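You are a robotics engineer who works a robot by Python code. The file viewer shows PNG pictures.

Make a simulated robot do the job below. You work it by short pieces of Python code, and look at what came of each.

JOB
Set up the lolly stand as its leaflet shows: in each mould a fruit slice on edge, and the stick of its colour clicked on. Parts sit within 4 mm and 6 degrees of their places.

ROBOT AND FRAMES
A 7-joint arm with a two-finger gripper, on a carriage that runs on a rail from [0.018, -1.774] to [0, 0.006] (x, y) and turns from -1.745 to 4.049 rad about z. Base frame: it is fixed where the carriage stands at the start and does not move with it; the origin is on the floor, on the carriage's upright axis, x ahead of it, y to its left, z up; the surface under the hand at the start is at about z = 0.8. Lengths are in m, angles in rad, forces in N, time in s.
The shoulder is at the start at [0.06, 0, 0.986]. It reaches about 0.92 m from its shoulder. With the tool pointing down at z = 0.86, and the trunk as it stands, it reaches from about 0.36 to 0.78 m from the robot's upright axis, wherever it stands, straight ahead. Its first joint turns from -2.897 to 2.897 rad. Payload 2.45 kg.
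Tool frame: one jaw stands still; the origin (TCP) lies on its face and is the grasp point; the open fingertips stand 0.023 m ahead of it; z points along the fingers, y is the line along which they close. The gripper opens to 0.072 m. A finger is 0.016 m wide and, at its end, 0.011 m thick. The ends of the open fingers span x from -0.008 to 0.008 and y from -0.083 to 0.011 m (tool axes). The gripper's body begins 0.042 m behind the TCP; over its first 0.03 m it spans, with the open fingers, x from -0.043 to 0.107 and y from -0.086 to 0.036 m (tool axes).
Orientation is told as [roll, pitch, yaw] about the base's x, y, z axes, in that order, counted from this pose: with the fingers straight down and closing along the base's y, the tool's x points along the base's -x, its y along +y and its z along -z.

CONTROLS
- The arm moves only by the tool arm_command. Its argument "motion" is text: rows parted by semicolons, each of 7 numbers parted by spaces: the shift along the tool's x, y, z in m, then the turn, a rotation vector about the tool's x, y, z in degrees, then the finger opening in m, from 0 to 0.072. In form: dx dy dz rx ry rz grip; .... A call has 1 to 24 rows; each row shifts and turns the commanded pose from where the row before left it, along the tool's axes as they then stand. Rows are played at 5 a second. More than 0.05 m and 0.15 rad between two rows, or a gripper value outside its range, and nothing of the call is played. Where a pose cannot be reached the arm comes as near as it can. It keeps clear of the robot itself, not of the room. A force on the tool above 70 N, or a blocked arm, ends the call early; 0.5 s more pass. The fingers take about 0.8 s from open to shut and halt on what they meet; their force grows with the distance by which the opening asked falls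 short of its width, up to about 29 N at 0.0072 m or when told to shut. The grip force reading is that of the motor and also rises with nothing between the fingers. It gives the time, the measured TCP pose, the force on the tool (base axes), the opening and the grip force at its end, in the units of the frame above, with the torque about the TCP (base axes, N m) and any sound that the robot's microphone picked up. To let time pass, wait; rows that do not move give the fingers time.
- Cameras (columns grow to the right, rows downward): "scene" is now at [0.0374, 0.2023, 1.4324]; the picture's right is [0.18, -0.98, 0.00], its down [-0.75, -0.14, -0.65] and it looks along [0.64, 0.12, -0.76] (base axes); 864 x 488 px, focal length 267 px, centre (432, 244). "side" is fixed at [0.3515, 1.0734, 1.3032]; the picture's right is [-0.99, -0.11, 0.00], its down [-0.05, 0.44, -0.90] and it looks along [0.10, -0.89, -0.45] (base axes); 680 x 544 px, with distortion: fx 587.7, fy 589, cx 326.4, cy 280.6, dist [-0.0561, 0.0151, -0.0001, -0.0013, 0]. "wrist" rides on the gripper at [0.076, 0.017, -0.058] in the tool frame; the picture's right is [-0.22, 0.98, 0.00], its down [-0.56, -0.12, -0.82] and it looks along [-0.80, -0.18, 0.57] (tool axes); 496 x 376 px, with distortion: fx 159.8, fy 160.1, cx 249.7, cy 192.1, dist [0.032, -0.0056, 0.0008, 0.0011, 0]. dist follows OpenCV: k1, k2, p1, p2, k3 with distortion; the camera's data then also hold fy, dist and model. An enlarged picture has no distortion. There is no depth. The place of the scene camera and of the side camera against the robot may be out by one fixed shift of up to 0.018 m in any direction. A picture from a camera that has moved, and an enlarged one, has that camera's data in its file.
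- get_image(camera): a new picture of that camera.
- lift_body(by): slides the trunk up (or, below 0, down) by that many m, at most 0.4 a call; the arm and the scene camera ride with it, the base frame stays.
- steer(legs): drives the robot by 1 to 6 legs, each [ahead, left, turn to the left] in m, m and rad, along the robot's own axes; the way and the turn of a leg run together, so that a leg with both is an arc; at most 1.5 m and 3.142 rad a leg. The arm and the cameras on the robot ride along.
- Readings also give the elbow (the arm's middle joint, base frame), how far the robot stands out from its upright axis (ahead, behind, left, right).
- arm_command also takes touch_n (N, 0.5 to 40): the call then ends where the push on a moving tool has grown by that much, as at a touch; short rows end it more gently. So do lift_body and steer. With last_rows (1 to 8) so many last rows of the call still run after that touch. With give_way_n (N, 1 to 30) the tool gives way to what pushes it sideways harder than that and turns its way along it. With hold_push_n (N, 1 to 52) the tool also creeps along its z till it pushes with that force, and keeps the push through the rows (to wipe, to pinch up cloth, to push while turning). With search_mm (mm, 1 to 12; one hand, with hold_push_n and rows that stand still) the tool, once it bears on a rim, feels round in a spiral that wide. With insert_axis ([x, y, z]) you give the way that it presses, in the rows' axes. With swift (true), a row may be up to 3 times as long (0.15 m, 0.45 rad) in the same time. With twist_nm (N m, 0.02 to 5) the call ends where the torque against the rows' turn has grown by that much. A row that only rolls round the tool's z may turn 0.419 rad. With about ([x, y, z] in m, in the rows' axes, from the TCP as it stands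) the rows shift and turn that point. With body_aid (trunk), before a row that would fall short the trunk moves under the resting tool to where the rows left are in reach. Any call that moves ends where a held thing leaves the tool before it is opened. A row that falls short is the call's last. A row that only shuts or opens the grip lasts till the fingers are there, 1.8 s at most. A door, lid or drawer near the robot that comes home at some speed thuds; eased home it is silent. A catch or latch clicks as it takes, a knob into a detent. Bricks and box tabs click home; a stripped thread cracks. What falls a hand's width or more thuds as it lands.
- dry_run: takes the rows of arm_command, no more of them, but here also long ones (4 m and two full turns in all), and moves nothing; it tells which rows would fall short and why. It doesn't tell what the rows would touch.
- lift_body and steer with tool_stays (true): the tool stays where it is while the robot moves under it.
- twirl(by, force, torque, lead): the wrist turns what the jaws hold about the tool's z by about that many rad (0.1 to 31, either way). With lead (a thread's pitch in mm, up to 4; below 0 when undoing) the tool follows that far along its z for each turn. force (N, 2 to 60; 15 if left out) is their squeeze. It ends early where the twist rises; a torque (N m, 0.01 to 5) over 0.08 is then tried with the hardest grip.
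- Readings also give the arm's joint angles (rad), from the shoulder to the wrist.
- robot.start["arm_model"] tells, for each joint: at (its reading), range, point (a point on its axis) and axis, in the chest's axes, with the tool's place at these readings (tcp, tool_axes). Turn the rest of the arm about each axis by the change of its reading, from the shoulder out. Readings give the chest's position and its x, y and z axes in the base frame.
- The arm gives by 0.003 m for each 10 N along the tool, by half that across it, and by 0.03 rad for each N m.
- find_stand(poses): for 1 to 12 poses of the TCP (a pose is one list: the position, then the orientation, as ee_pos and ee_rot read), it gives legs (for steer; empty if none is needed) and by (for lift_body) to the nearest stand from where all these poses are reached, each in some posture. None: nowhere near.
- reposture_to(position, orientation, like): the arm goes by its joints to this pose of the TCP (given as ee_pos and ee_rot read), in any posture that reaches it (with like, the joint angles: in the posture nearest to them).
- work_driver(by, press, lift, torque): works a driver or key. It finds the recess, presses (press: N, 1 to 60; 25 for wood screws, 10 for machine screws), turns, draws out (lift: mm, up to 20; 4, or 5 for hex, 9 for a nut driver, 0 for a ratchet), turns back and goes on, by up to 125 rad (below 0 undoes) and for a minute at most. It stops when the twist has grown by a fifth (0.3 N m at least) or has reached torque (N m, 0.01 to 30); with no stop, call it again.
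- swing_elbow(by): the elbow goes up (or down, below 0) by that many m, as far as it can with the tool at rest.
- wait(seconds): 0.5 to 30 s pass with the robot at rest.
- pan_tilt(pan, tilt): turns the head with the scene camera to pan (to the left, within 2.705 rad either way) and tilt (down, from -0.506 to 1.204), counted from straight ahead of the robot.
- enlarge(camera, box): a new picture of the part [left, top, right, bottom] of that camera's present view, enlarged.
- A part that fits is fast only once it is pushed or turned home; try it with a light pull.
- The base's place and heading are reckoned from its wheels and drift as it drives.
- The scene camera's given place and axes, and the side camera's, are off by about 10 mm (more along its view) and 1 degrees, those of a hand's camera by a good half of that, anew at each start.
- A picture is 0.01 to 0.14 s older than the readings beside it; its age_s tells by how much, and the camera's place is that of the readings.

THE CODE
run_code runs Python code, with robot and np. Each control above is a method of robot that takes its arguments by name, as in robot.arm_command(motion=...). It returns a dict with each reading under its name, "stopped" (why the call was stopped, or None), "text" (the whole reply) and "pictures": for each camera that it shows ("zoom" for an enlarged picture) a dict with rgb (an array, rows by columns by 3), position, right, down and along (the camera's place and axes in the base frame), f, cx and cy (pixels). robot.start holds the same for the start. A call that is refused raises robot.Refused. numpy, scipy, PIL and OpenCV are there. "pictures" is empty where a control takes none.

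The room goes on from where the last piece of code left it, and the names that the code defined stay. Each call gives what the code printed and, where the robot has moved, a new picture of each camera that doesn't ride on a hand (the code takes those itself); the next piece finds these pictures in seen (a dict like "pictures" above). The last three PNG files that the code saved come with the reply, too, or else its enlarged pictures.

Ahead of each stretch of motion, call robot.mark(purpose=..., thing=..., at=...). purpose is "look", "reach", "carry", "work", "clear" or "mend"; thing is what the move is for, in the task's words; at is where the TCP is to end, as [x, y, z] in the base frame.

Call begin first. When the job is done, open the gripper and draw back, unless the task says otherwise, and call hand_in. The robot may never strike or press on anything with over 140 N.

Request:
begin()

```text
The code runs in /workdir/runs/start0.
time_s: 0.0
ee_pos: [0.4625, -0.0845, 1.1375]
ee_rot: [-0.001, -0.001, 0.001]
contact_force: [0.0, 0.1, -0.4]
wrist_torque: [0.01, -0.02, 0.02]
width: 0.0718
finger_force: 0.1
joint angles: [0.218, 0.131, 0.012, 1.754, -0.435, 1.492, -0.639]
elbow: [0.1517, -0.0179, 1.3842]
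trunk travel left (down, up): [-0.469, 0.121]
robot x, y, heading: [0.0006, -0.0007, -0.003]
stands out: [0.525, 0.228, 0.229, 1.985]
chest position: [0.0007, 0.0006, 0.9849]
chest axes: [[1.0, 0.0, 0.0], [0.0, 1.0, 0.0], [0.0, 0.0, 1.0]]
head pan, tilt: [0.18, 0.864]
at 0 s; pictures: scene, side
```

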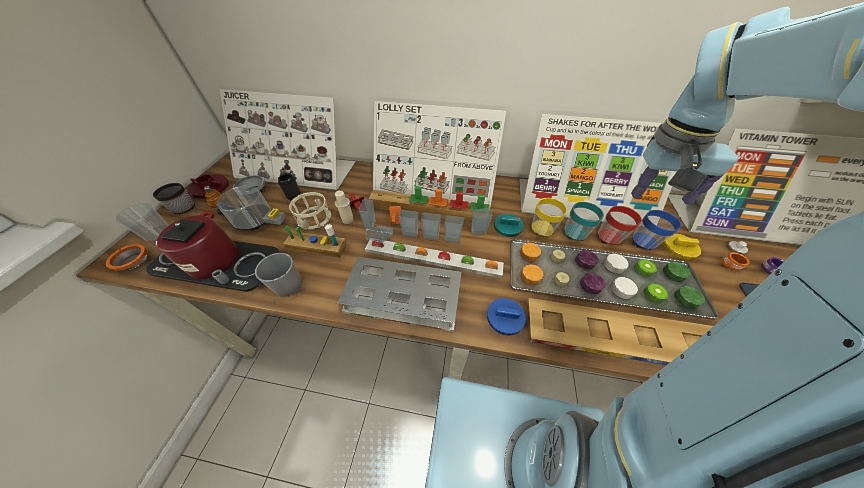

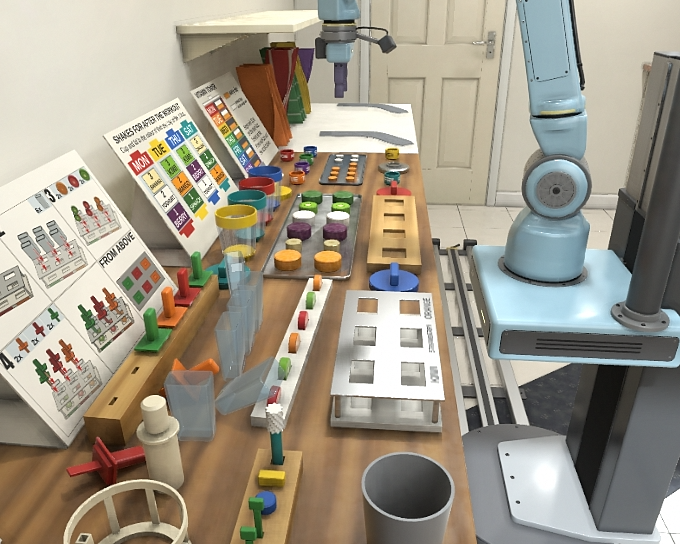

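```python
from PIL import Image
print(robot.start.keys())
print(robot.start['text'])
for k,v in robot.start['pictures'].items():
    print(k,{a:b for a,b in v.items() if a!='rgb'})
print(robot.start['arm_model'])
r=robot.enlarge(camera='scene',box=[365,92,515,212])
print(r['text'])
r=robot.enlarge(camera='scene',box=[330,180,520,335])
r=robot.enlarge(camera='side',box=[0,140,190,450])
```

```text
dict_keys(['stopped', 'text', 'time_s', 'ee_pos', 'ee_rot', 'contact_force', 'wrist_torque', 'width', 'finger_force', 'joint angles', 'elbow', 'trunk travel left (down, up)', 'robot x, y, heading', 'stands out', 'chest position', 'chest axes', 'head pan, tilt', 'pictures', 'arm_model'])
time_s: 0.0
ee_pos: [0.4625, -0.0845, 1.1375]
ee_rot: [-0.001, -0.001, 0.001]
contact_force: [0.0, 0.1, -0.4]
wrist_torque: [0.01, -0.02, 0.02]
width: 0.0718
finger_force: 0.1
joint angles: [0.218, 0.131, 0.012, 1.754, -0.435, 1.492, -0.639]
elbow: [0.1517, -0.0179, 1.3842]
trunk travel left (down, up): [-0.469, 0.121]
robot x, y, heading: [0.0006, -0.0007, -0.003]
stands out: [0.525, 0.228, 0.229, 1.985]
chest position: [0.0007, 0.0006, 0.9849]
chest axes: [[1.0, 0.0, 0.0], [0.0, 1.0, 0.0], [0.0, 0.0, 1.0]]
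head pan, tilt: [0.18, 0.864]
scene {'position': array([0.0374, 0.2023, 1.4324]), 'right': array([ 0.1794, -0.9838,  0.    ]), 'down': array([-0.7481, -0.1364, -0.6494]), 'along': array([ 0.6389,  0.1165, -0.7604]), 'f': 266.7, 'cx': 432.0, 'cy': 244.0, 'age_s': 0.052}
wrist {'position': array([ 0.3878, -0.0687,  1.1963]), 'right': array([2.172e-01, 9.761e-01, 8.000e-04]), 'down': array([ 0.5593, -0.1252,  0.8194]), 'along': array([ 0.8   , -0.1775, -0.5732]), 'f': 159.8, 'cx': 249.7, 'cy': 192.1, 'fy': 160.1, 'dist': array([ 0.032 , -0.0056,  0.0008,  0.0011,  0.    ]), 'model': 'radial', 'age_s': 0.042}
side {'position': array([0.3515, 1.0734, 1.3032]), 'right': array([-0.9935, -0.1136,  0.    ]), 'down': array([-0.0506,  0.4427, -0.8952]), 'along': array([ 0.1017, -0.8894, -0.4456]), 'f': 587.7, 'cx': 326.4, 'cy': 280.6, 'fy': 589.0, 'dist': array([-0.0561,  0.0151, -0.0001, -0.0013,  0.    ]), 'model': 'radial', 'age_s': 0.048}
{'at': [0.21869, 0.1302, 0.01292, 1.7544, -0.43511, 1.49261, -0.63827], 'range': [[-2.86234, 2.86234], [-1.46608, 2.05949], [-2.56563, 2.56563], [0.03491, 2.56563], [-2.86234, 2.86234], [-2.86234, 2.86234], [-3.00197, 3.00197]], 'point': [[0.06, 0.0, -0.1684], [0.06, 0.0, 0.0], [0.0754, -0.0034, 0.1207], [0.1486, -0.0192, 0.3975], [0.2568, -0.0417, 0.4019], [0.462, -0.0845, 0.3338], [0.462, -0.0845, 0.2638]], 'axis': [[0.0, 0.0, -1.0], [0.2169, 0.9762, 0.0], [0.1268, -0.0282, 0.9915], [0.2043, 0.9789, 0.0017], [0.9312, -0.1938, -0.3087], [0.516, 0.6953, -0.5002], [0.0, -0.0001, -1.0]], 'slides': [False, False, False, False, False, False, False], 'tcp': [0.462, -0.0845, 0.1522], 'tool_axes': [[-1.0, 0.0001, 0.0], [0.0001, 1.0, -0.0001], [0.0, -0.0001, -1.0]]}
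4.07 times; it has an f, cx and cy of its own
at 0 s; pictures: 002_zoom.png, 003_zoom.png, 004_zoom.png
```

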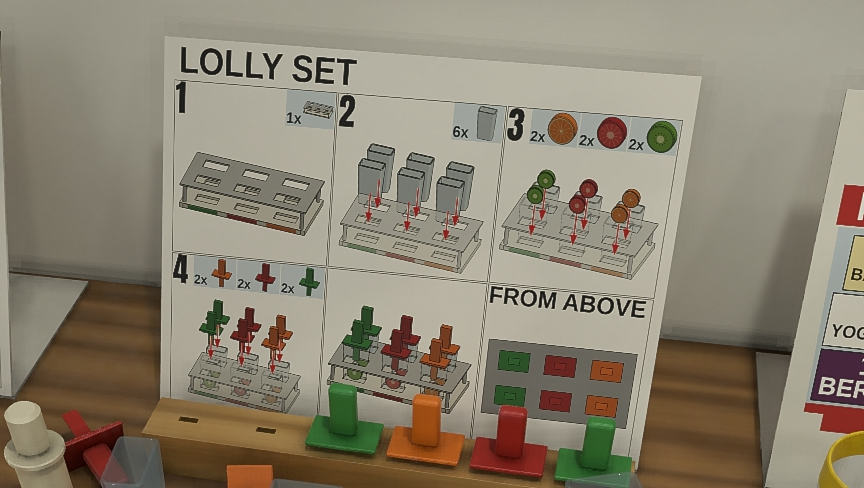

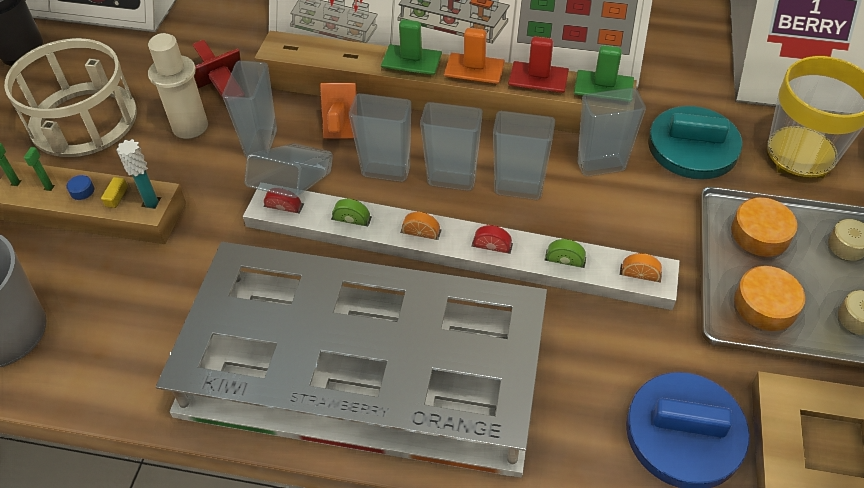

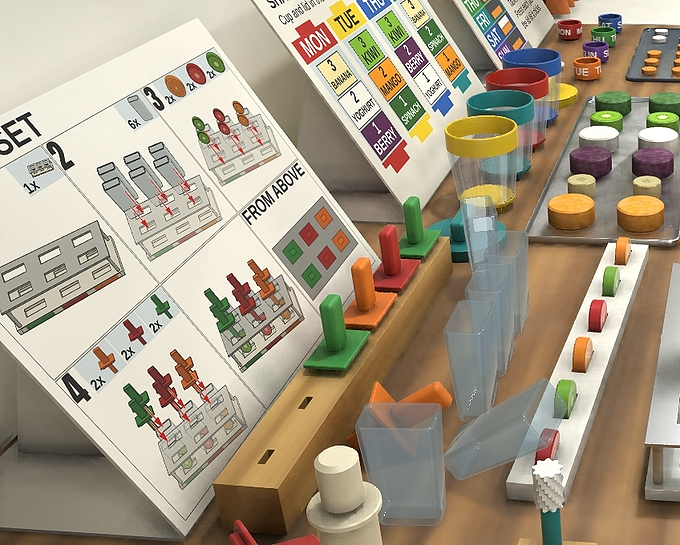

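```python
Z={}
def zoom(cam,box,name=None):
    r=robot.enlarge(camera=cam,box=box)
    p=r['pictures']['zoom']
    if name: Z[name]=p
    print(name,box,{a:(np.round(b,4).tolist() if not isinstance(b,str) else b) for a,b in p.items() if a!='rgb'},p['rgb'].shape)
    return p
zoom('scene',[340,180,440,255],'s1')
zoom('side',[50,340,190,500],'d1')
zoom('side',[150,310,310,450],'d2')
```

```text
s1 [340, 180, 440, 255] {'position': [0.0374, 0.2023, 1.4324], 'right': [0.1794, -0.9838, 0.0], 'down': [-0.7481, -0.1364, -0.6494], 'along': [0.6389, 0.1165, -0.7604], 'f': 1735.2, 'cx': 705.3, 'cy': 416.4, 'age_s': 0.052} (488, 864, 3)
d1 [50, 340, 190, 500] {'position': [0.3515, 1.0734, 1.3032], 'right': [-0.9935, -0.1136, 0.0], 'down': [-0.0506, 0.4427, -0.8952], 'along': [0.1017, -0.8894, -0.4456], 'f': 1961.0, 'cx': 1037.1, 'cy': -198.6, 'age_s': 0.048} (545, 680, 3)
d2 [150, 310, 310, 450] {'position': [0.3515, 1.0734, 1.3032], 'right': [-0.9935, -0.1136, 0.0], 'down': [-0.0506, 0.4427, -0.8952], 'along': [0.1017, -0.8894, -0.4456], 'f': 2268.9, 'cx': 714.9, 'cy': -113.2, 'age_s': 0.048} (545, 680, 3)
at 0 s; pictures: 005_zoom.png, 006_zoom.png, 007_zoom.png
```

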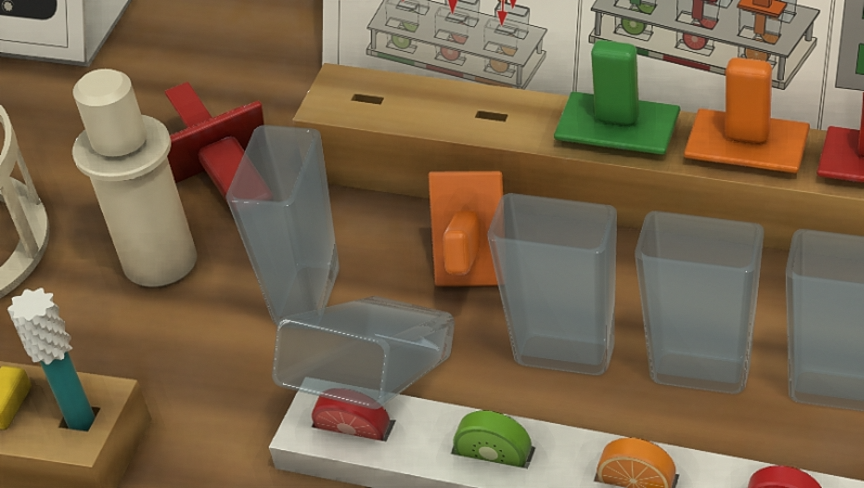

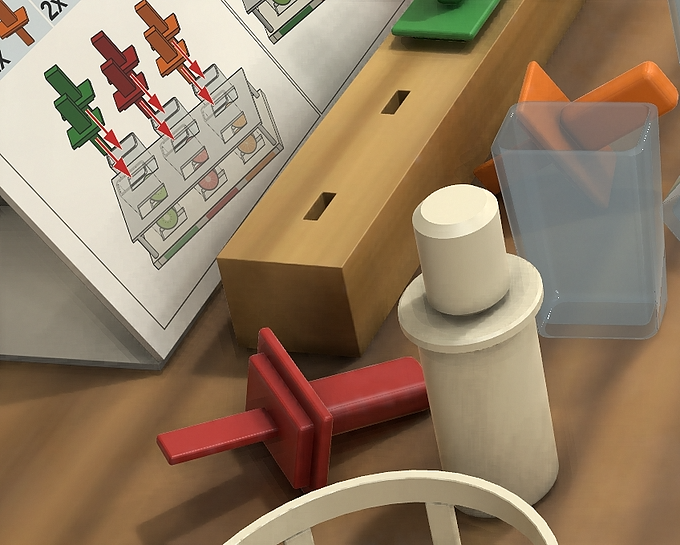

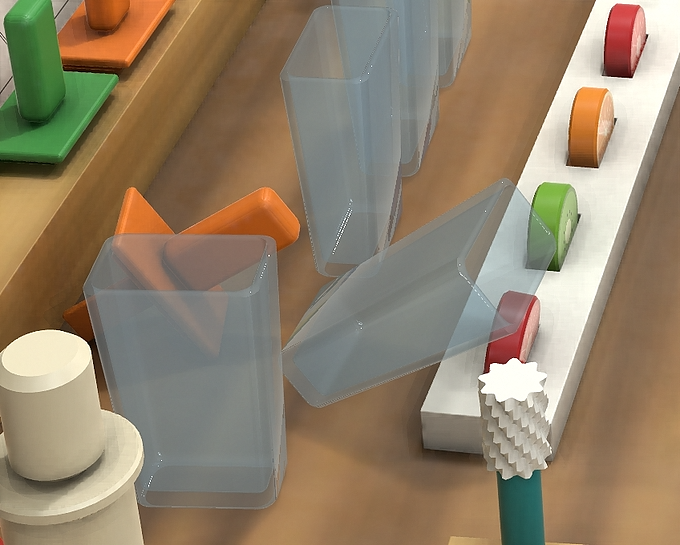

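```python
zoom('scene',[330,245,474,335],'s2')
zoom('side',[315,280,455,440],'d3')
zoom('scene',[400,180,520,280],'s3')
```

```text
s2 [330, 245, 474, 335] {'position': [0.0374, 0.2023, 1.4324], 'right': [0.1794, -0.9838, 0.0], 'down': [-0.7481, -0.1364, -0.6494], 'along': [0.6389, 0.1165, -0.7604], 'f': 1446.0, 'cx': 594.7, 'cy': -5.4, 'age_s': 0.052} (488, 864, 3)
d3 [315, 280, 455, 440] {'position': [0.3515, 1.0734, 1.3032], 'right': [-0.9935, -0.1136, 0.0], 'down': [-0.0506, 0.4427, -0.8952], 'along': [0.1017, -0.8894, -0.4456], 'f': 1992.8, 'cx': 139.3, 'cy': 2.0, 'age_s': 0.048} (545, 680, 3)
s3 [400, 180, 520, 280] {'position': [0.0374, 0.2023, 1.4324], 'right': [0.1794, -0.9838, 0.0], 'down': [-0.7481, -0.1364, -0.6494], 'along': [0.6389, 0.1165, -0.7604], 'f': 1301.4, 'cx': 295.4, 'cy': 312.3, 'age_s': 0.052} (488, 864, 3)
at 0 s; pictures: 008_zoom.png, 009_zoom.png, 010_zoom.png
```

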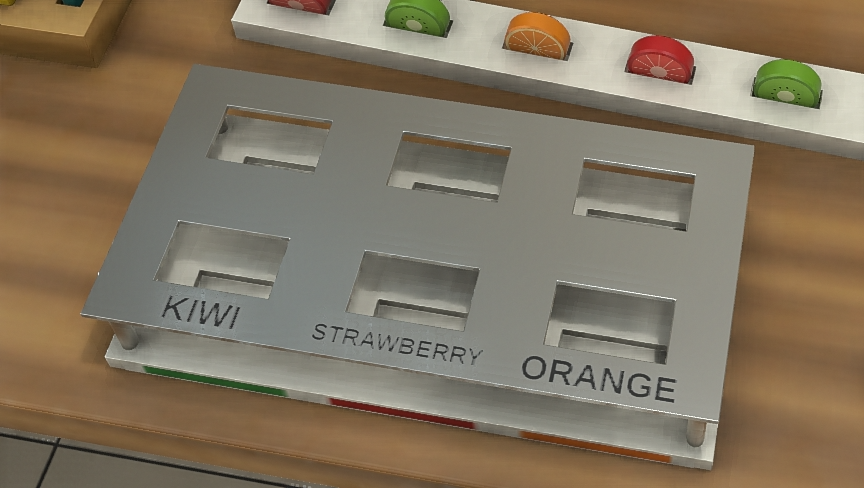

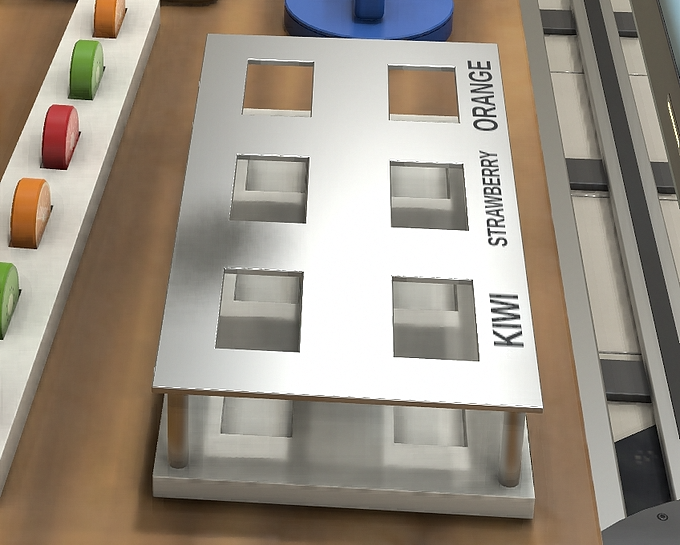

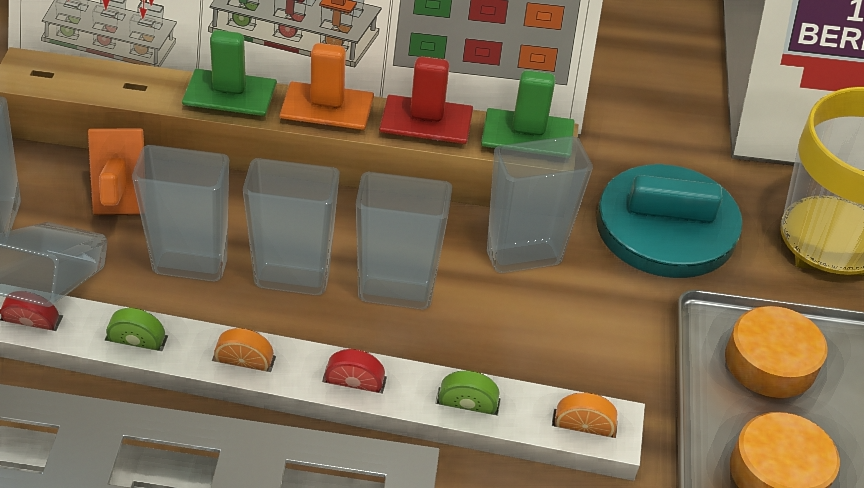

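```python
zoom('scene',[410,110,510,165],'l1')
zoom('scene',[370,148,470,205],'l2')
zoom('side',[0,250,170,430],'l3')
```

```text
l1 [410, 110, 510, 165] {'position': [0.0374, 0.2023, 1.4324], 'right': [0.1794, -0.9838, 0.0], 'down': [-0.7481, -0.1364, -0.6494], 'along': [0.6389, 0.1165, -0.7604], 'f': 2304.2, 'cx': 190.1, 'cy': 1164.2, 'age_s': 0.052} (488, 864, 3)
l2 [370, 148, 470, 205] {'position': [0.0374, 0.2023, 1.4324], 'right': [0.1794, -0.9838, 0.0], 'down': [-0.7481, -0.1364, -0.6494], 'along': [0.6389, 0.1165, -0.7604], 'f': 2283.2, 'cx': 534.7, 'cy': 821.9, 'age_s': 0.052} (488, 864, 3)
l3 [0, 250, 170, 430] {'position': [0.3515, 1.0734, 1.3032], 'right': [-0.9935, -0.1136, 0.0], 'down': [-0.0506, 0.4427, -0.8952], 'along': [0.1017, -0.8894, -0.4456], 'f': 1753.0, 'cx': 1069.2, 'cy': 92.3, 'age_s': 0.048} (545, 680, 3)
at 0 s; pictures: 011_zoom.png, 012_zoom.png, 013_zoom.png
```

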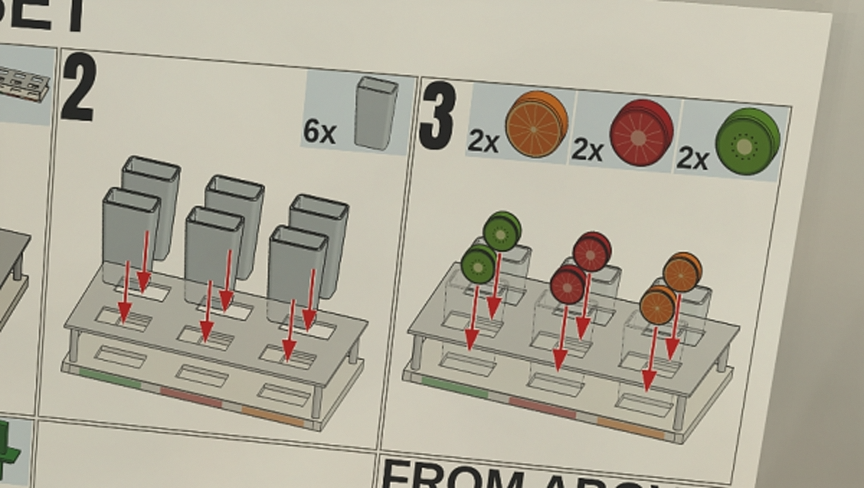

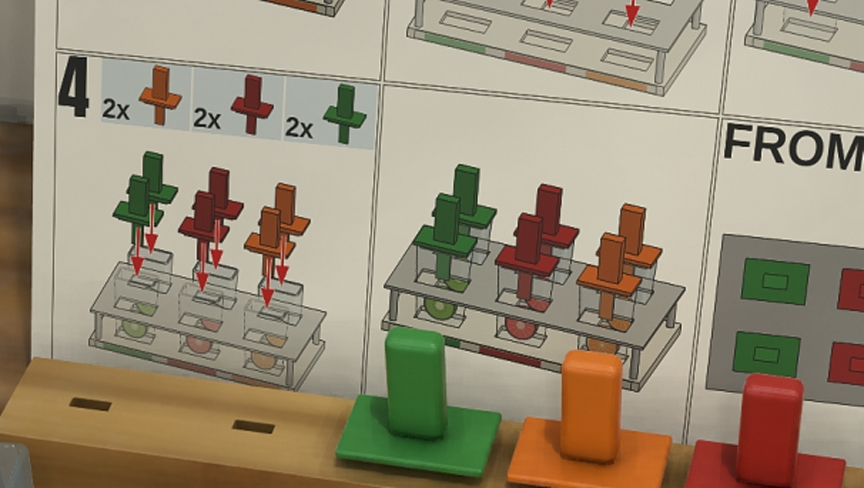

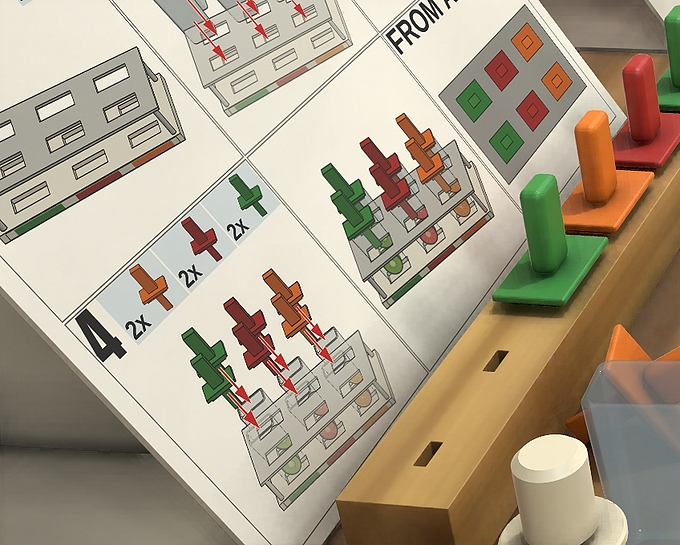

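```python
import cv2
from scipy.spatial.transform import Rotation as Rot
from scipy.optimize import least_squares
np.set_printoptions(precision=4,suppress=True,linewidth=160)
r=robot.get_image(camera='wrist')
W0=r['pictures']['wrist']
Image.fromarray(W0['rgb']).resize((992,752),Image.LANCZOS).save('w0.png')
def ray(p,u,v):
    f=p['f']; fy=p.get('fy',f)
    if 'dist' in p:
        K=np.array([[f,0,p['cx']],[0,fy,p['cy']],[0,0,1]])
        x,y=cv2.undistortPointsIter(np.array([[[u,v]]],float),K,np.array(p['dist'],float),None,None,(3,50,1e-9))[0,0]
    else:
        x=(u-p['cx'])/f;y=(v-p['cy'])/fy
    d=x*np.array(p['right'])+y*np.array(p['down'])+np.array(p['along'])
    return np.array(p['position']),d/np.linalg.norm(d)
def proj(p,X):
    X=np.atleast_2d(X)-np.array(p['position'])
    c=np.stack([X@p['right'],X@p['down'],X@p['along']],1)
    x=c[:,0]/c[:,2];y=c[:,1]/c[:,2]
    if 'dist' in p:
        k1,k2,p1,p2,k3=p['dist'];r2=x*x+y*y
        s=1+k1*r2+k2*r2**2+k3*r2**3
        x,y=x*s+2*p1*x*y+p2*(r2+2*x*x),y*s+p1*(r2+2*y*y)+2*p2*x*y
    return np.stack([p['f']*x+p['cx'],p.get('fy',p['f'])*y+p['cy']],1)
def onz(p,u,v,z):
    o,d=ray(p,u,v);return o+d*(z-o[2])/d[2]
def tri(obs):
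    A=np.zeros((3,3));b=np.zeros(3);rs=[]
    for p,u,v in obs:
        o,d=ray(p,u,v);M=np.eye(3)-np.outer(d,d);A+=M;b+=M@o;rs.append((M,o))
    X=np.linalg.solve(A,b)
    return X,[np.linalg.norm(M@(X-o)) for M,o in rs]
# stand's top corners
for a,b in [((193,64),(153,387)),((81,315),(542,408)),((754,146),(207,34)),((718,420),(497,43))]:
    print(tri([(Z['s2'],*a),(Z['d3'],*b)]))
print(tri([(Z['s2'],106,365),(Z['d3'],534,518)]))
```

```text
(array([0.4246, 0.4815, 0.8568]), [np.float64(0.012859159938092437), np.float64(0.012859159938092652)])
(array([0.2847, 0.4817, 0.8576]), [np.float64(0.012531791687637612), np.float64(0.012531791687637689)])
(array([0.4264, 0.2007, 0.8579]), [np.float64(0.011318822515471956), np.float64(0.011318822515472058)])
(array([0.2865, 0.201 , 0.86  ]), [np.float64(0.011427211206304683), np.float64(0.011427211206304709)])
(array([0.2841, 0.4837, 0.809 ]), [np.float64(0.013176784160563965), np.float64(0.013176784160563977)])
at 0 s; pictures: w0.png
```

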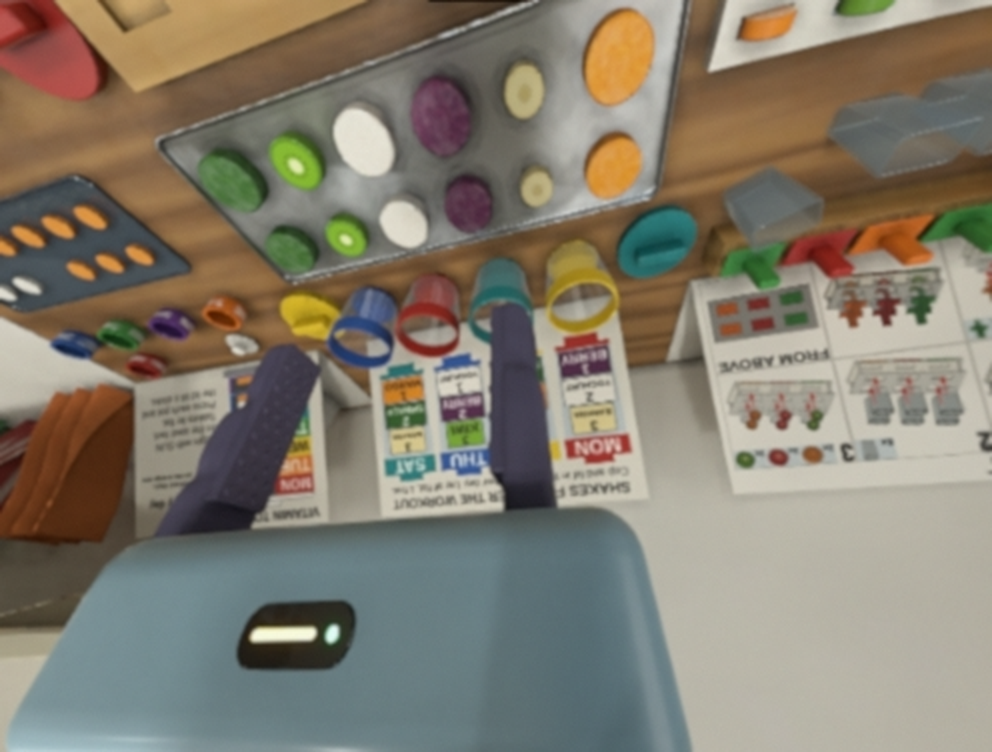

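```python
zoom('scene',[620,120,750,220],'g1')
zoom('side',[300,10,410,110],'g2')
zoom('wrist',[60,120,330,300],'g3')
```

```text
g1 [620, 120, 750, 220] {'position': [0.0374, 0.2023, 1.4324], 'right': [0.1794, -0.9838, 0.0], 'down': [-0.7481, -0.1364, -0.6494], 'along': [0.6389, 0.1165, -0.7604], 'f': 1301.4, 'cx': -802.6, 'cy': 605.1, 'age_s': 0.052} (488, 864, 3)
g2 [300, 10, 410, 110] {'position': [0.3515, 1.0734, 1.3032], 'right': [-0.9935, -0.1136, 0.0], 'down': [-0.0506, 0.4427, -0.8952], 'along': [0.1017, -0.8894, -0.4456], 'f': 3125.4, 'cx': 184.7, 'cy': 1454.4, 'age_s': 0.048} (545, 680, 3)
g3 [60, 120, 330, 300] {'position': [0.3878, -0.0687, 1.1963], 'right': [0.2172, 0.9761, 0.0008], 'down': [0.5593, -0.1252, 0.8194], 'along': [0.8, -0.1775, -0.5732], 'f': 300.3, 'cx': 346.4, 'cy': 155.1, 'age_s': 0.042} (375, 496, 3)
at 0 s; pictures: 015_zoom.png, 016_zoom.png, 017_zoom.png
```

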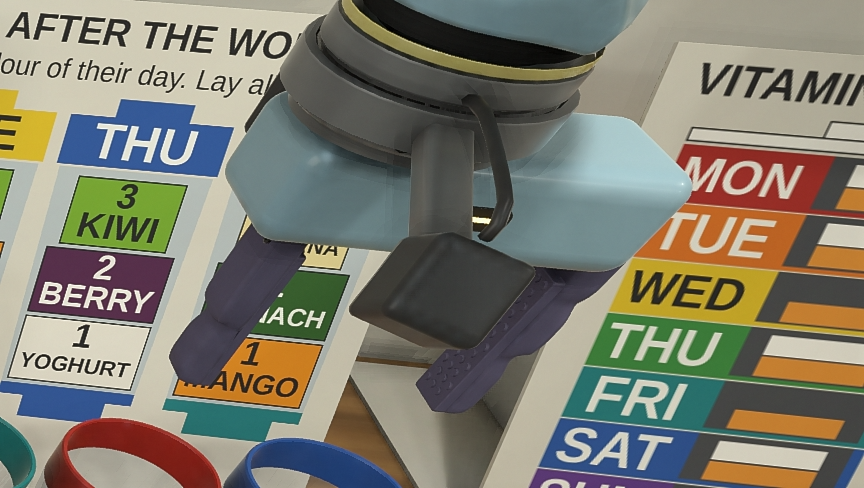

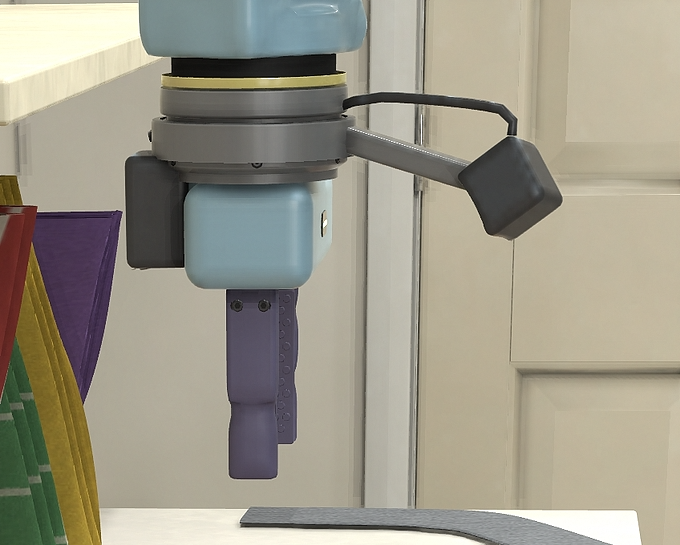

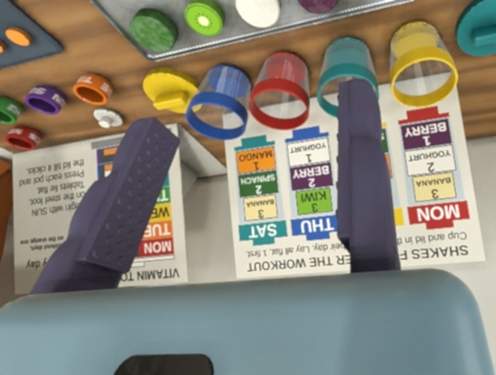

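```python
from PIL import ImageDraw
R0=np.diag([-1.,1,-1])
def Rtool(rpy): return Rot.from_euler('xyz',rpy).as_matrix()@R0
def rpy_of(R): return Rot.from_matrix(R@R0.T).as_euler('xyz')
def box_edges(lo,hi):
    c=np.array([[x,y,z] for x in (lo[0],hi[0]) for y in (lo[1],hi[1]) for z in (lo[2],hi[2])])
    return [(c[i],c[j]) for i in range(8) for j in range(i+1,8) if bin(i^j).count('1')==1]
def finger_edges(pos,R,w):
    E=box_edges([-.008,0,-.042],[.008,.011,.023])+box_edges([-.008,-w-.011,-.042],[.008,-w,.023])
    return [(pos+R@a,pos+R@b) for a,b in E]
def overlay(p,edges,name=None,scale=1,pts=None,col=(255,0,0),crop=None):
    im=Image.fromarray(p['rgb'])
    if crop is None: crop=(0,0,im.width,im.height)
    im=im.crop(crop)
    im=im.resize((int(im.width*scale),int(im.height*scale)),Image.BICUBIC)
    d=ImageDraw.Draw(im)
    def T(q): return ((q-np.array(crop[:2])+0.5)*scale-0.5)
    for e in edges:
        a,b=e[0],e[1]; c=e[2] if len(e)>2 else col
        P=np.linspace(a,b,8)
        if np.any((P-p['position'])@p['along']<0.005): continue
        q=T(proj(p,P)); d.line([tuple(x) for x in q],fill=c,width=1)
    if pts is not None:
        for q in T(proj(p,pts)): d.ellipse([q[0]-2,q[1]-2,q[0]+2,q[1]+2],outline=(0,255,0))
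    if name: im.save(name)
    return im
P0=np.array(robot.start['ee_pos']);RR0=Rtool(robot.start['ee_rot'])
E=finger_edges(P0,RR0,0.0718)
overlay(Z['g1'],E,'o1.png',1.5);overlay(Z['g2'],E,'o2.png',1.5);overlay(Z['g3'],E,'o3.png',2)
print(P0,robot.start['ee_rot'])
```

```text
[ 0.4625 -0.0845  1.1375] [-0.001, -0.001, 0.001]
at 0 s; pictures: o1.png, o2.png, o3.png
```

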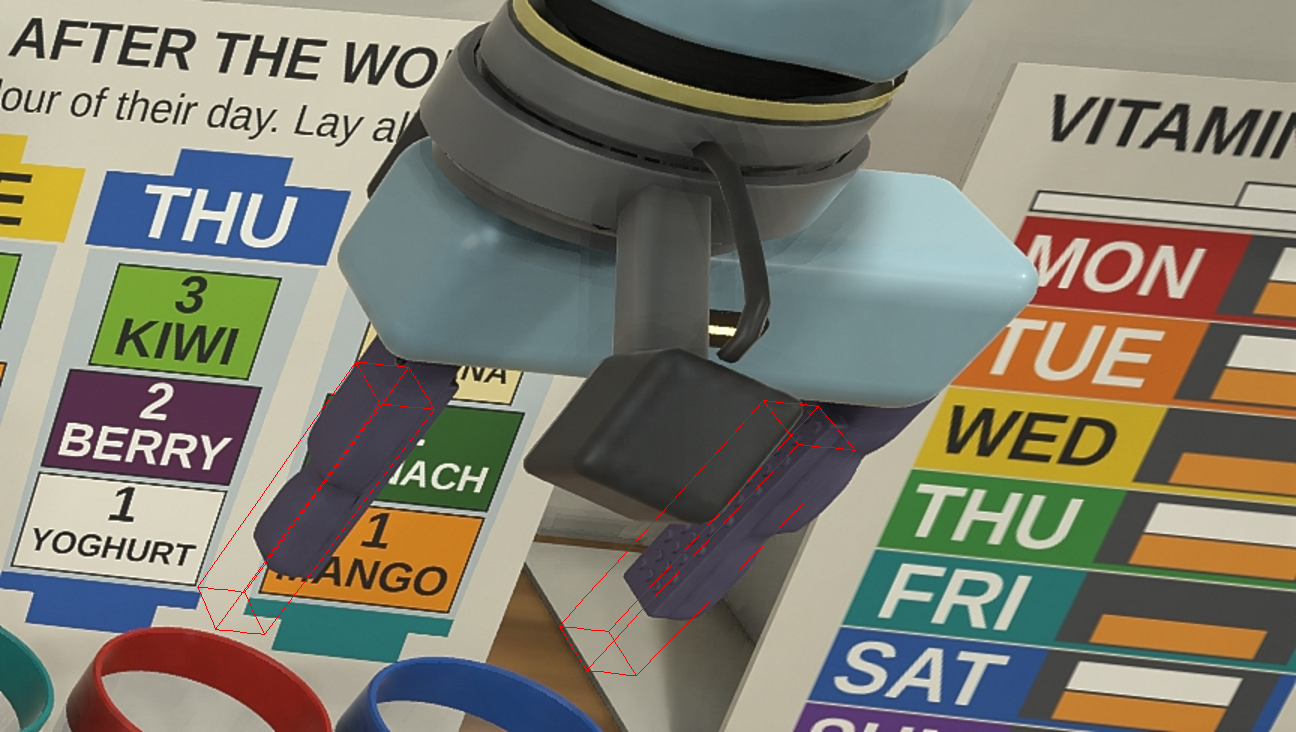

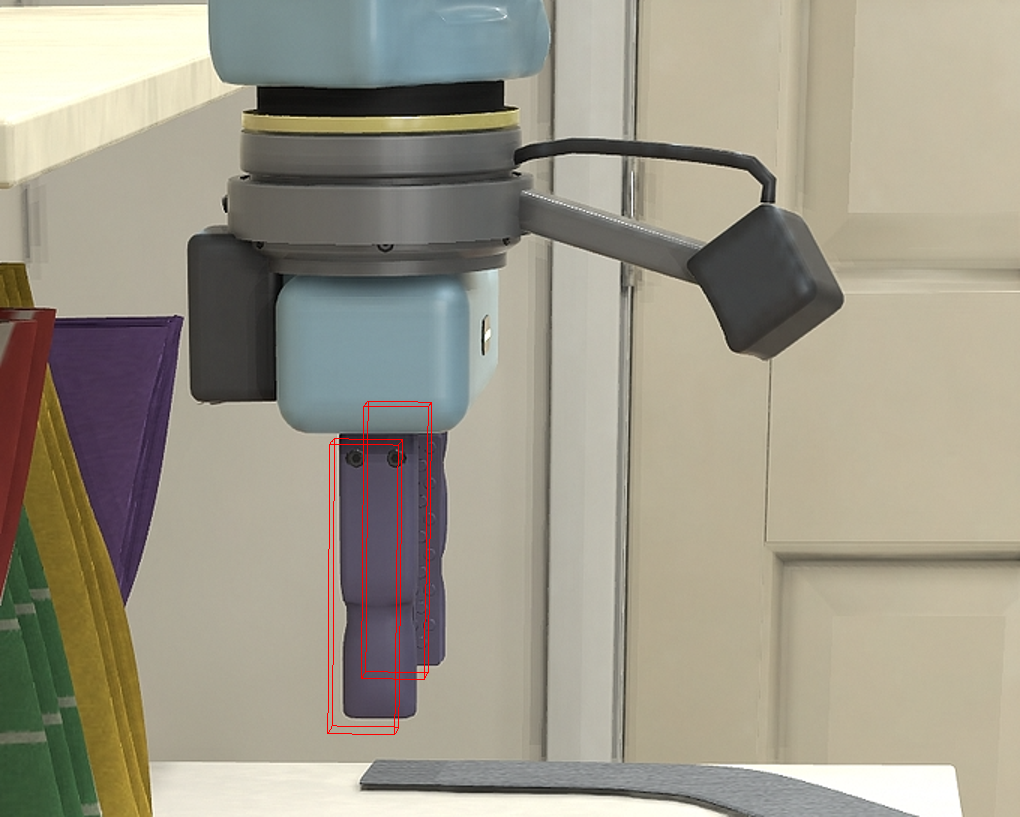

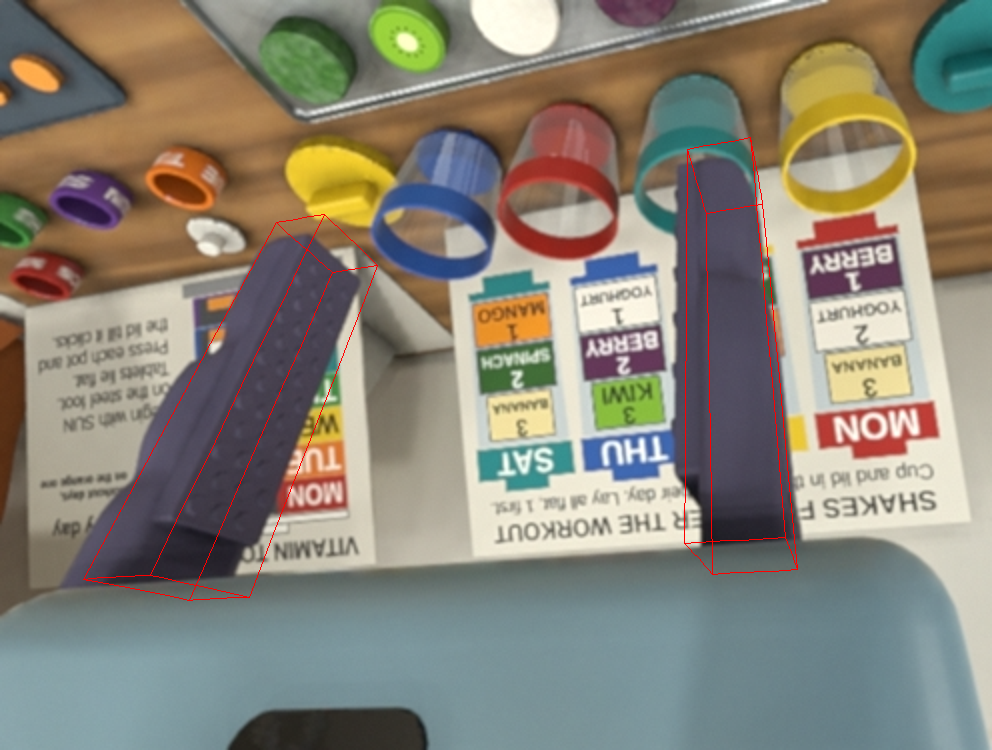

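```python
zoom('wrist',[330,100,496,260],'w1')
zoom('wrist',[330,0,496,140],'w2')
zoom('wrist',[170,150,340,275],'w3')
```

```text
w1 [330, 100, 496, 260] {'position': [0.3878, -0.0687, 1.1963], 'right': [0.2172, 0.9761, 0.0008], 'down': [0.5593, -0.1252, 0.8194], 'along': [0.8, -0.1775, -0.5732], 'f': 381.1, 'cx': -90.9, 'cy': 215.8, 'age_s': 0.042} (375, 496, 3)
w2 [330, 0, 496, 140] {'position': [0.3878, -0.0687, 1.1963], 'right': [0.2172, 0.9761, 0.0008], 'down': [0.5593, -0.1252, 0.8194], 'along': [0.8, -0.1775, -0.5732], 'f': 442.8, 'cx': -185.1, 'cy': 513.6, 'age_s': 0.042} (375, 496, 3)
w3 [170, 150, 340, 275] {'position': [0.3878, -0.0687, 1.1963], 'right': [0.2172, 0.9761, 0.0008], 'down': [0.5593, -0.1252, 0.8194], 'along': [0.8, -0.1775, -0.5732], 'f': 470.6, 'cx': 233.0, 'cy': 128.5, 'age_s': 0.042} (375, 496, 3)
at 0 s; pictures: 018_zoom.png, 019_zoom.png, 020_zoom.png
```

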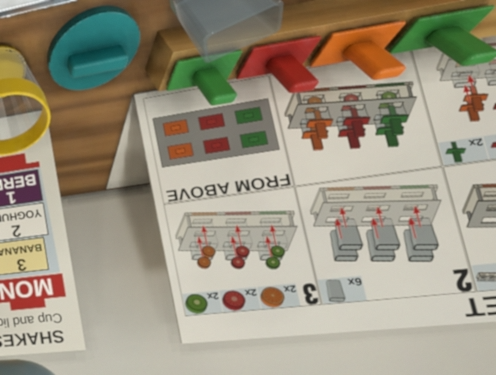

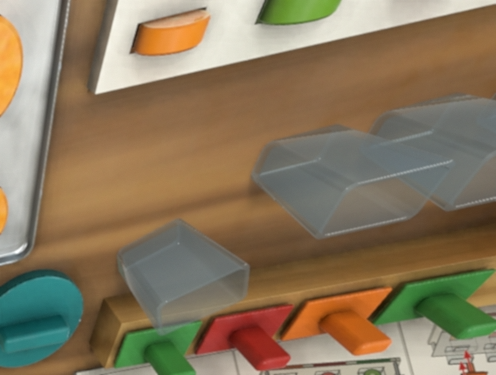

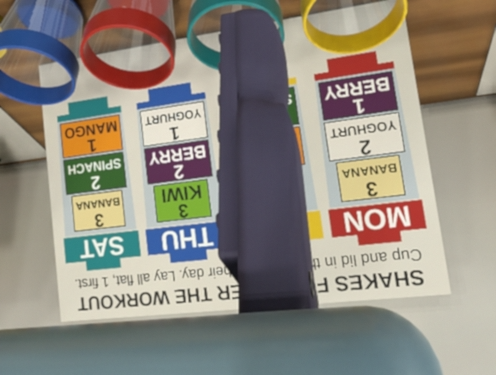

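```python
zoom('scene',[515,105,675,225],'s4')
zoom('side',[90,70,290,270],'d4')
zoom('side',[190,200,370,350],'d5')
```

```text
s4 [515, 105, 675, 225] {'position': [0.0374, 0.2023, 1.4324], 'right': [0.1794, -0.9838, 0.0], 'down': [-0.7481, -0.1364, -0.6494], 'along': [0.6389, 0.1165, -0.7604], 'f': 1084.5, 'cx': -230.9, 'cy': 565.3, 'age_s': 0.052} (488, 864, 3)
d4 [90, 70, 290, 270] {'position': [0.3515, 1.0734, 1.3032], 'right': [-0.9935, -0.1136, 0.0], 'down': [-0.0506, 0.4427, -0.8952], 'along': [0.1017, -0.8894, -0.4456], 'f': 1582.1, 'cx': 711.5, 'cy': 573.7, 'age_s': 0.048} (545, 680, 3)
d5 [190, 200, 370, 350] {'position': [0.3515, 1.0734, 1.3032], 'right': [-0.9935, -0.1136, 0.0], 'down': [-0.0506, 0.4427, -0.8952], 'along': [0.1017, -0.8894, -0.4456], 'f': 2133.7, 'cx': 509.0, 'cy': 292.9, 'age_s': 0.048} (545, 680, 3)
at 0 s; pictures: 021_zoom.png, 022_zoom.png, 023_zoom.png
```

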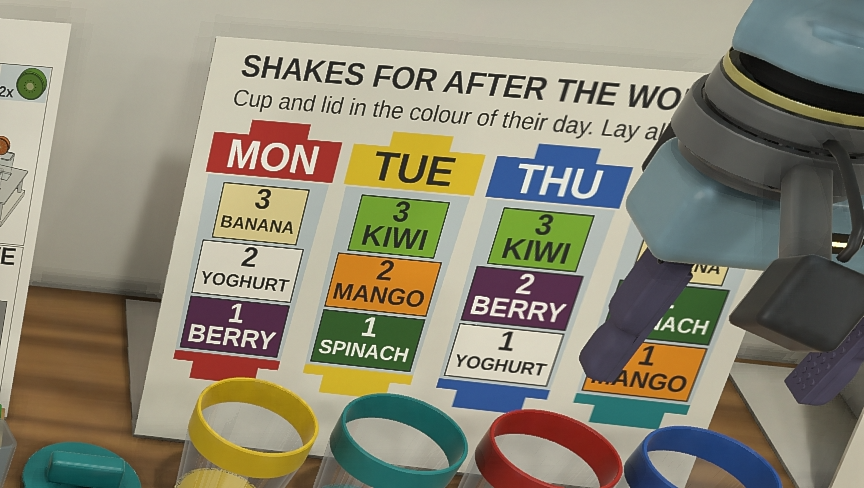

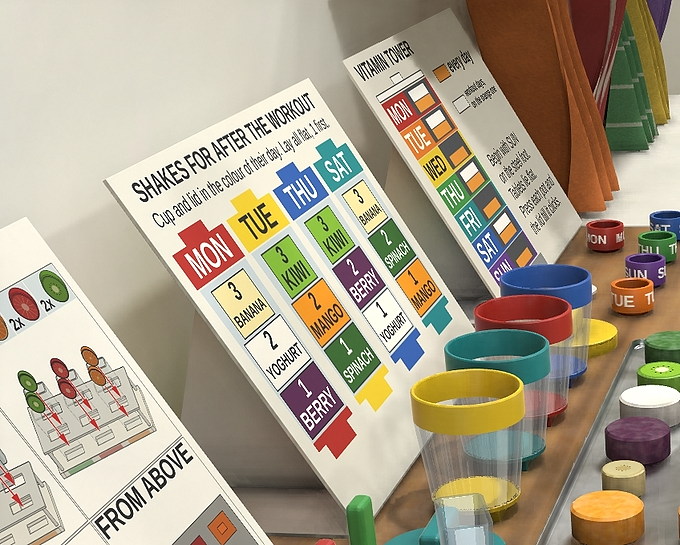

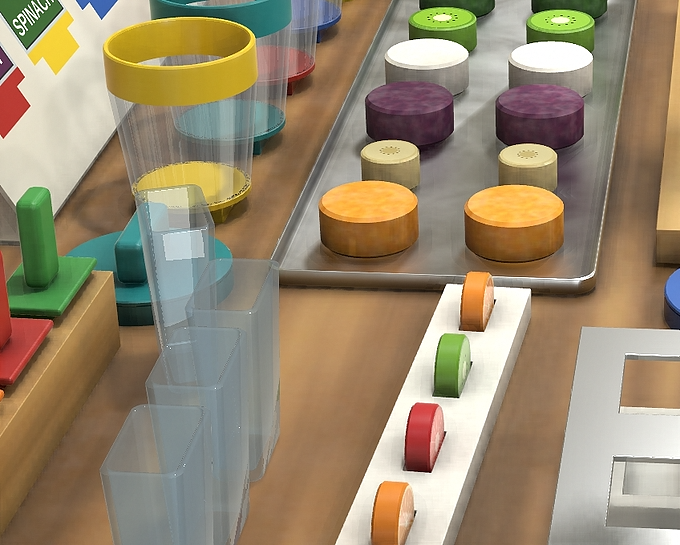

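```python
zoom('scene',[500,230,730,370],'s5')
zoom('side',[290,140,440,300],'d6')
zoom('scene',[365,92,515,212],'s6')
Z['d7']=robot.enlarge(camera='side',box=[0,140,190,450])['pictures']['zoom']
```

```text
s5 [500, 230, 730, 370] {'position': [0.0374, 0.2023, 1.4324], 'right': [0.1794, -0.9838, 0.0], 'down': [-0.7481, -0.1364, -0.6494], 'along': [0.6389, 0.1165, -0.7604], 'f': 929.6, 'cx': -205.9, 'cy': 48.8, 'age_s': 0.052} (488, 864, 3)
d6 [290, 140, 440, 300] {'position': [0.3515, 1.0734, 1.3032], 'right': [-0.9935, -0.1136, 0.0], 'down': [-0.0506, 0.4427, -0.8952], 'along': [0.1017, -0.8894, -0.4456], 'f': 1997.2, 'cx': 207.5, 'cy': 479.3, 'age_s': 0.048} (545, 680, 3)
s6 [365, 92, 515, 212] {'position': [0.0374, 0.2023, 1.4324], 'right': [0.1794, -0.9838, 0.0], 'down': [-0.7481, -0.1364, -0.6494], 'along': [0.6389, 0.1165, -0.7604], 'f': 1084.5, 'cx': 399.5, 'cy': 618.1, 'age_s': 0.052} (488, 864, 3)
at 0 s; pictures: 025_zoom.png, 026_zoom.png, 027_zoom.png
```

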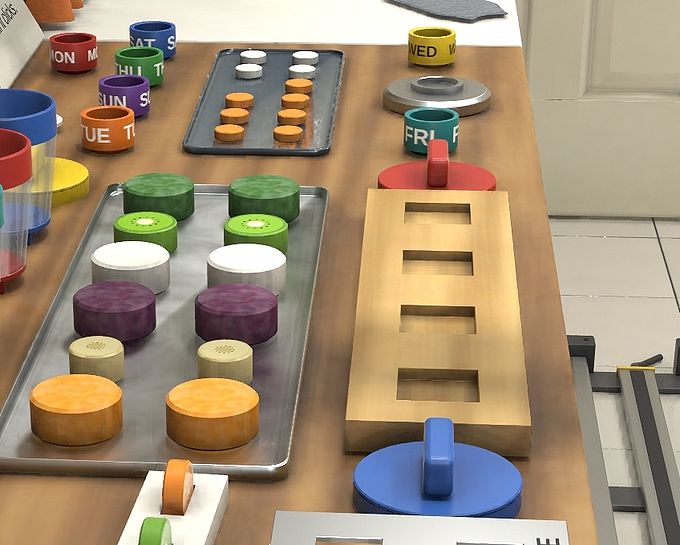

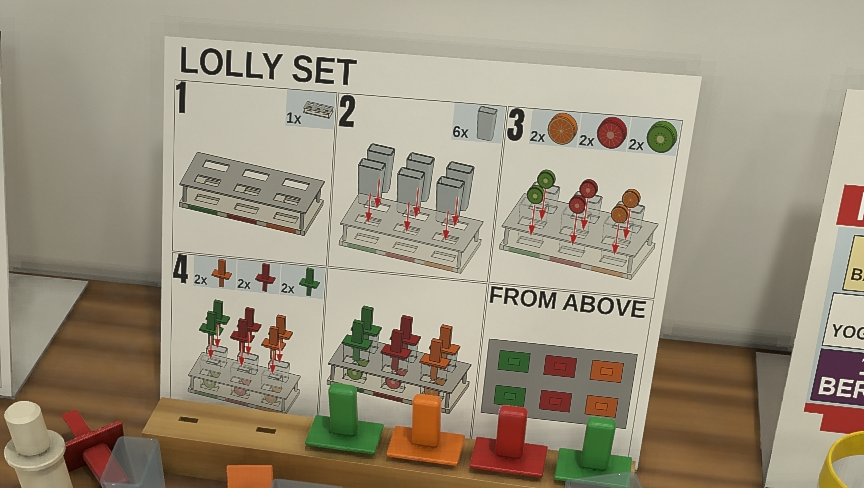

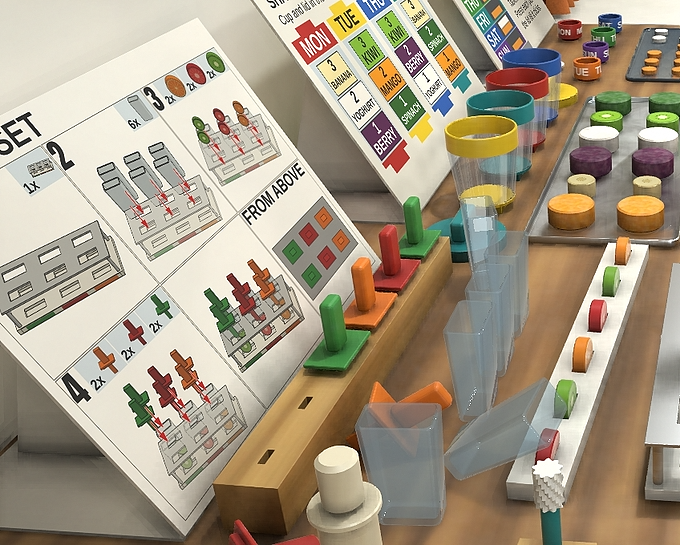

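```python
Image.fromarray(Z['s5']['rgb']).save('a.png')
zoom('wrist',[0,0,340,160],'w4')
Image.fromarray(Z['w4']['rgb']).resize((992,750),Image.BICUBIC).save('b.png')
```

```text
w4 [0, 0, 340, 160] {'position': [0.3878, -0.0687, 1.1963], 'right': [0.2172, 0.9761, 0.0008], 'down': [0.5593, -0.1252, 0.8194], 'along': [0.8, -0.1775, -0.5732], 'f': 239.7, 'cx': 362.0, 'cy': 279.1, 'age_s': 0.042} (375, 496, 3)
at 0 s; pictures: a.png, b.png
```

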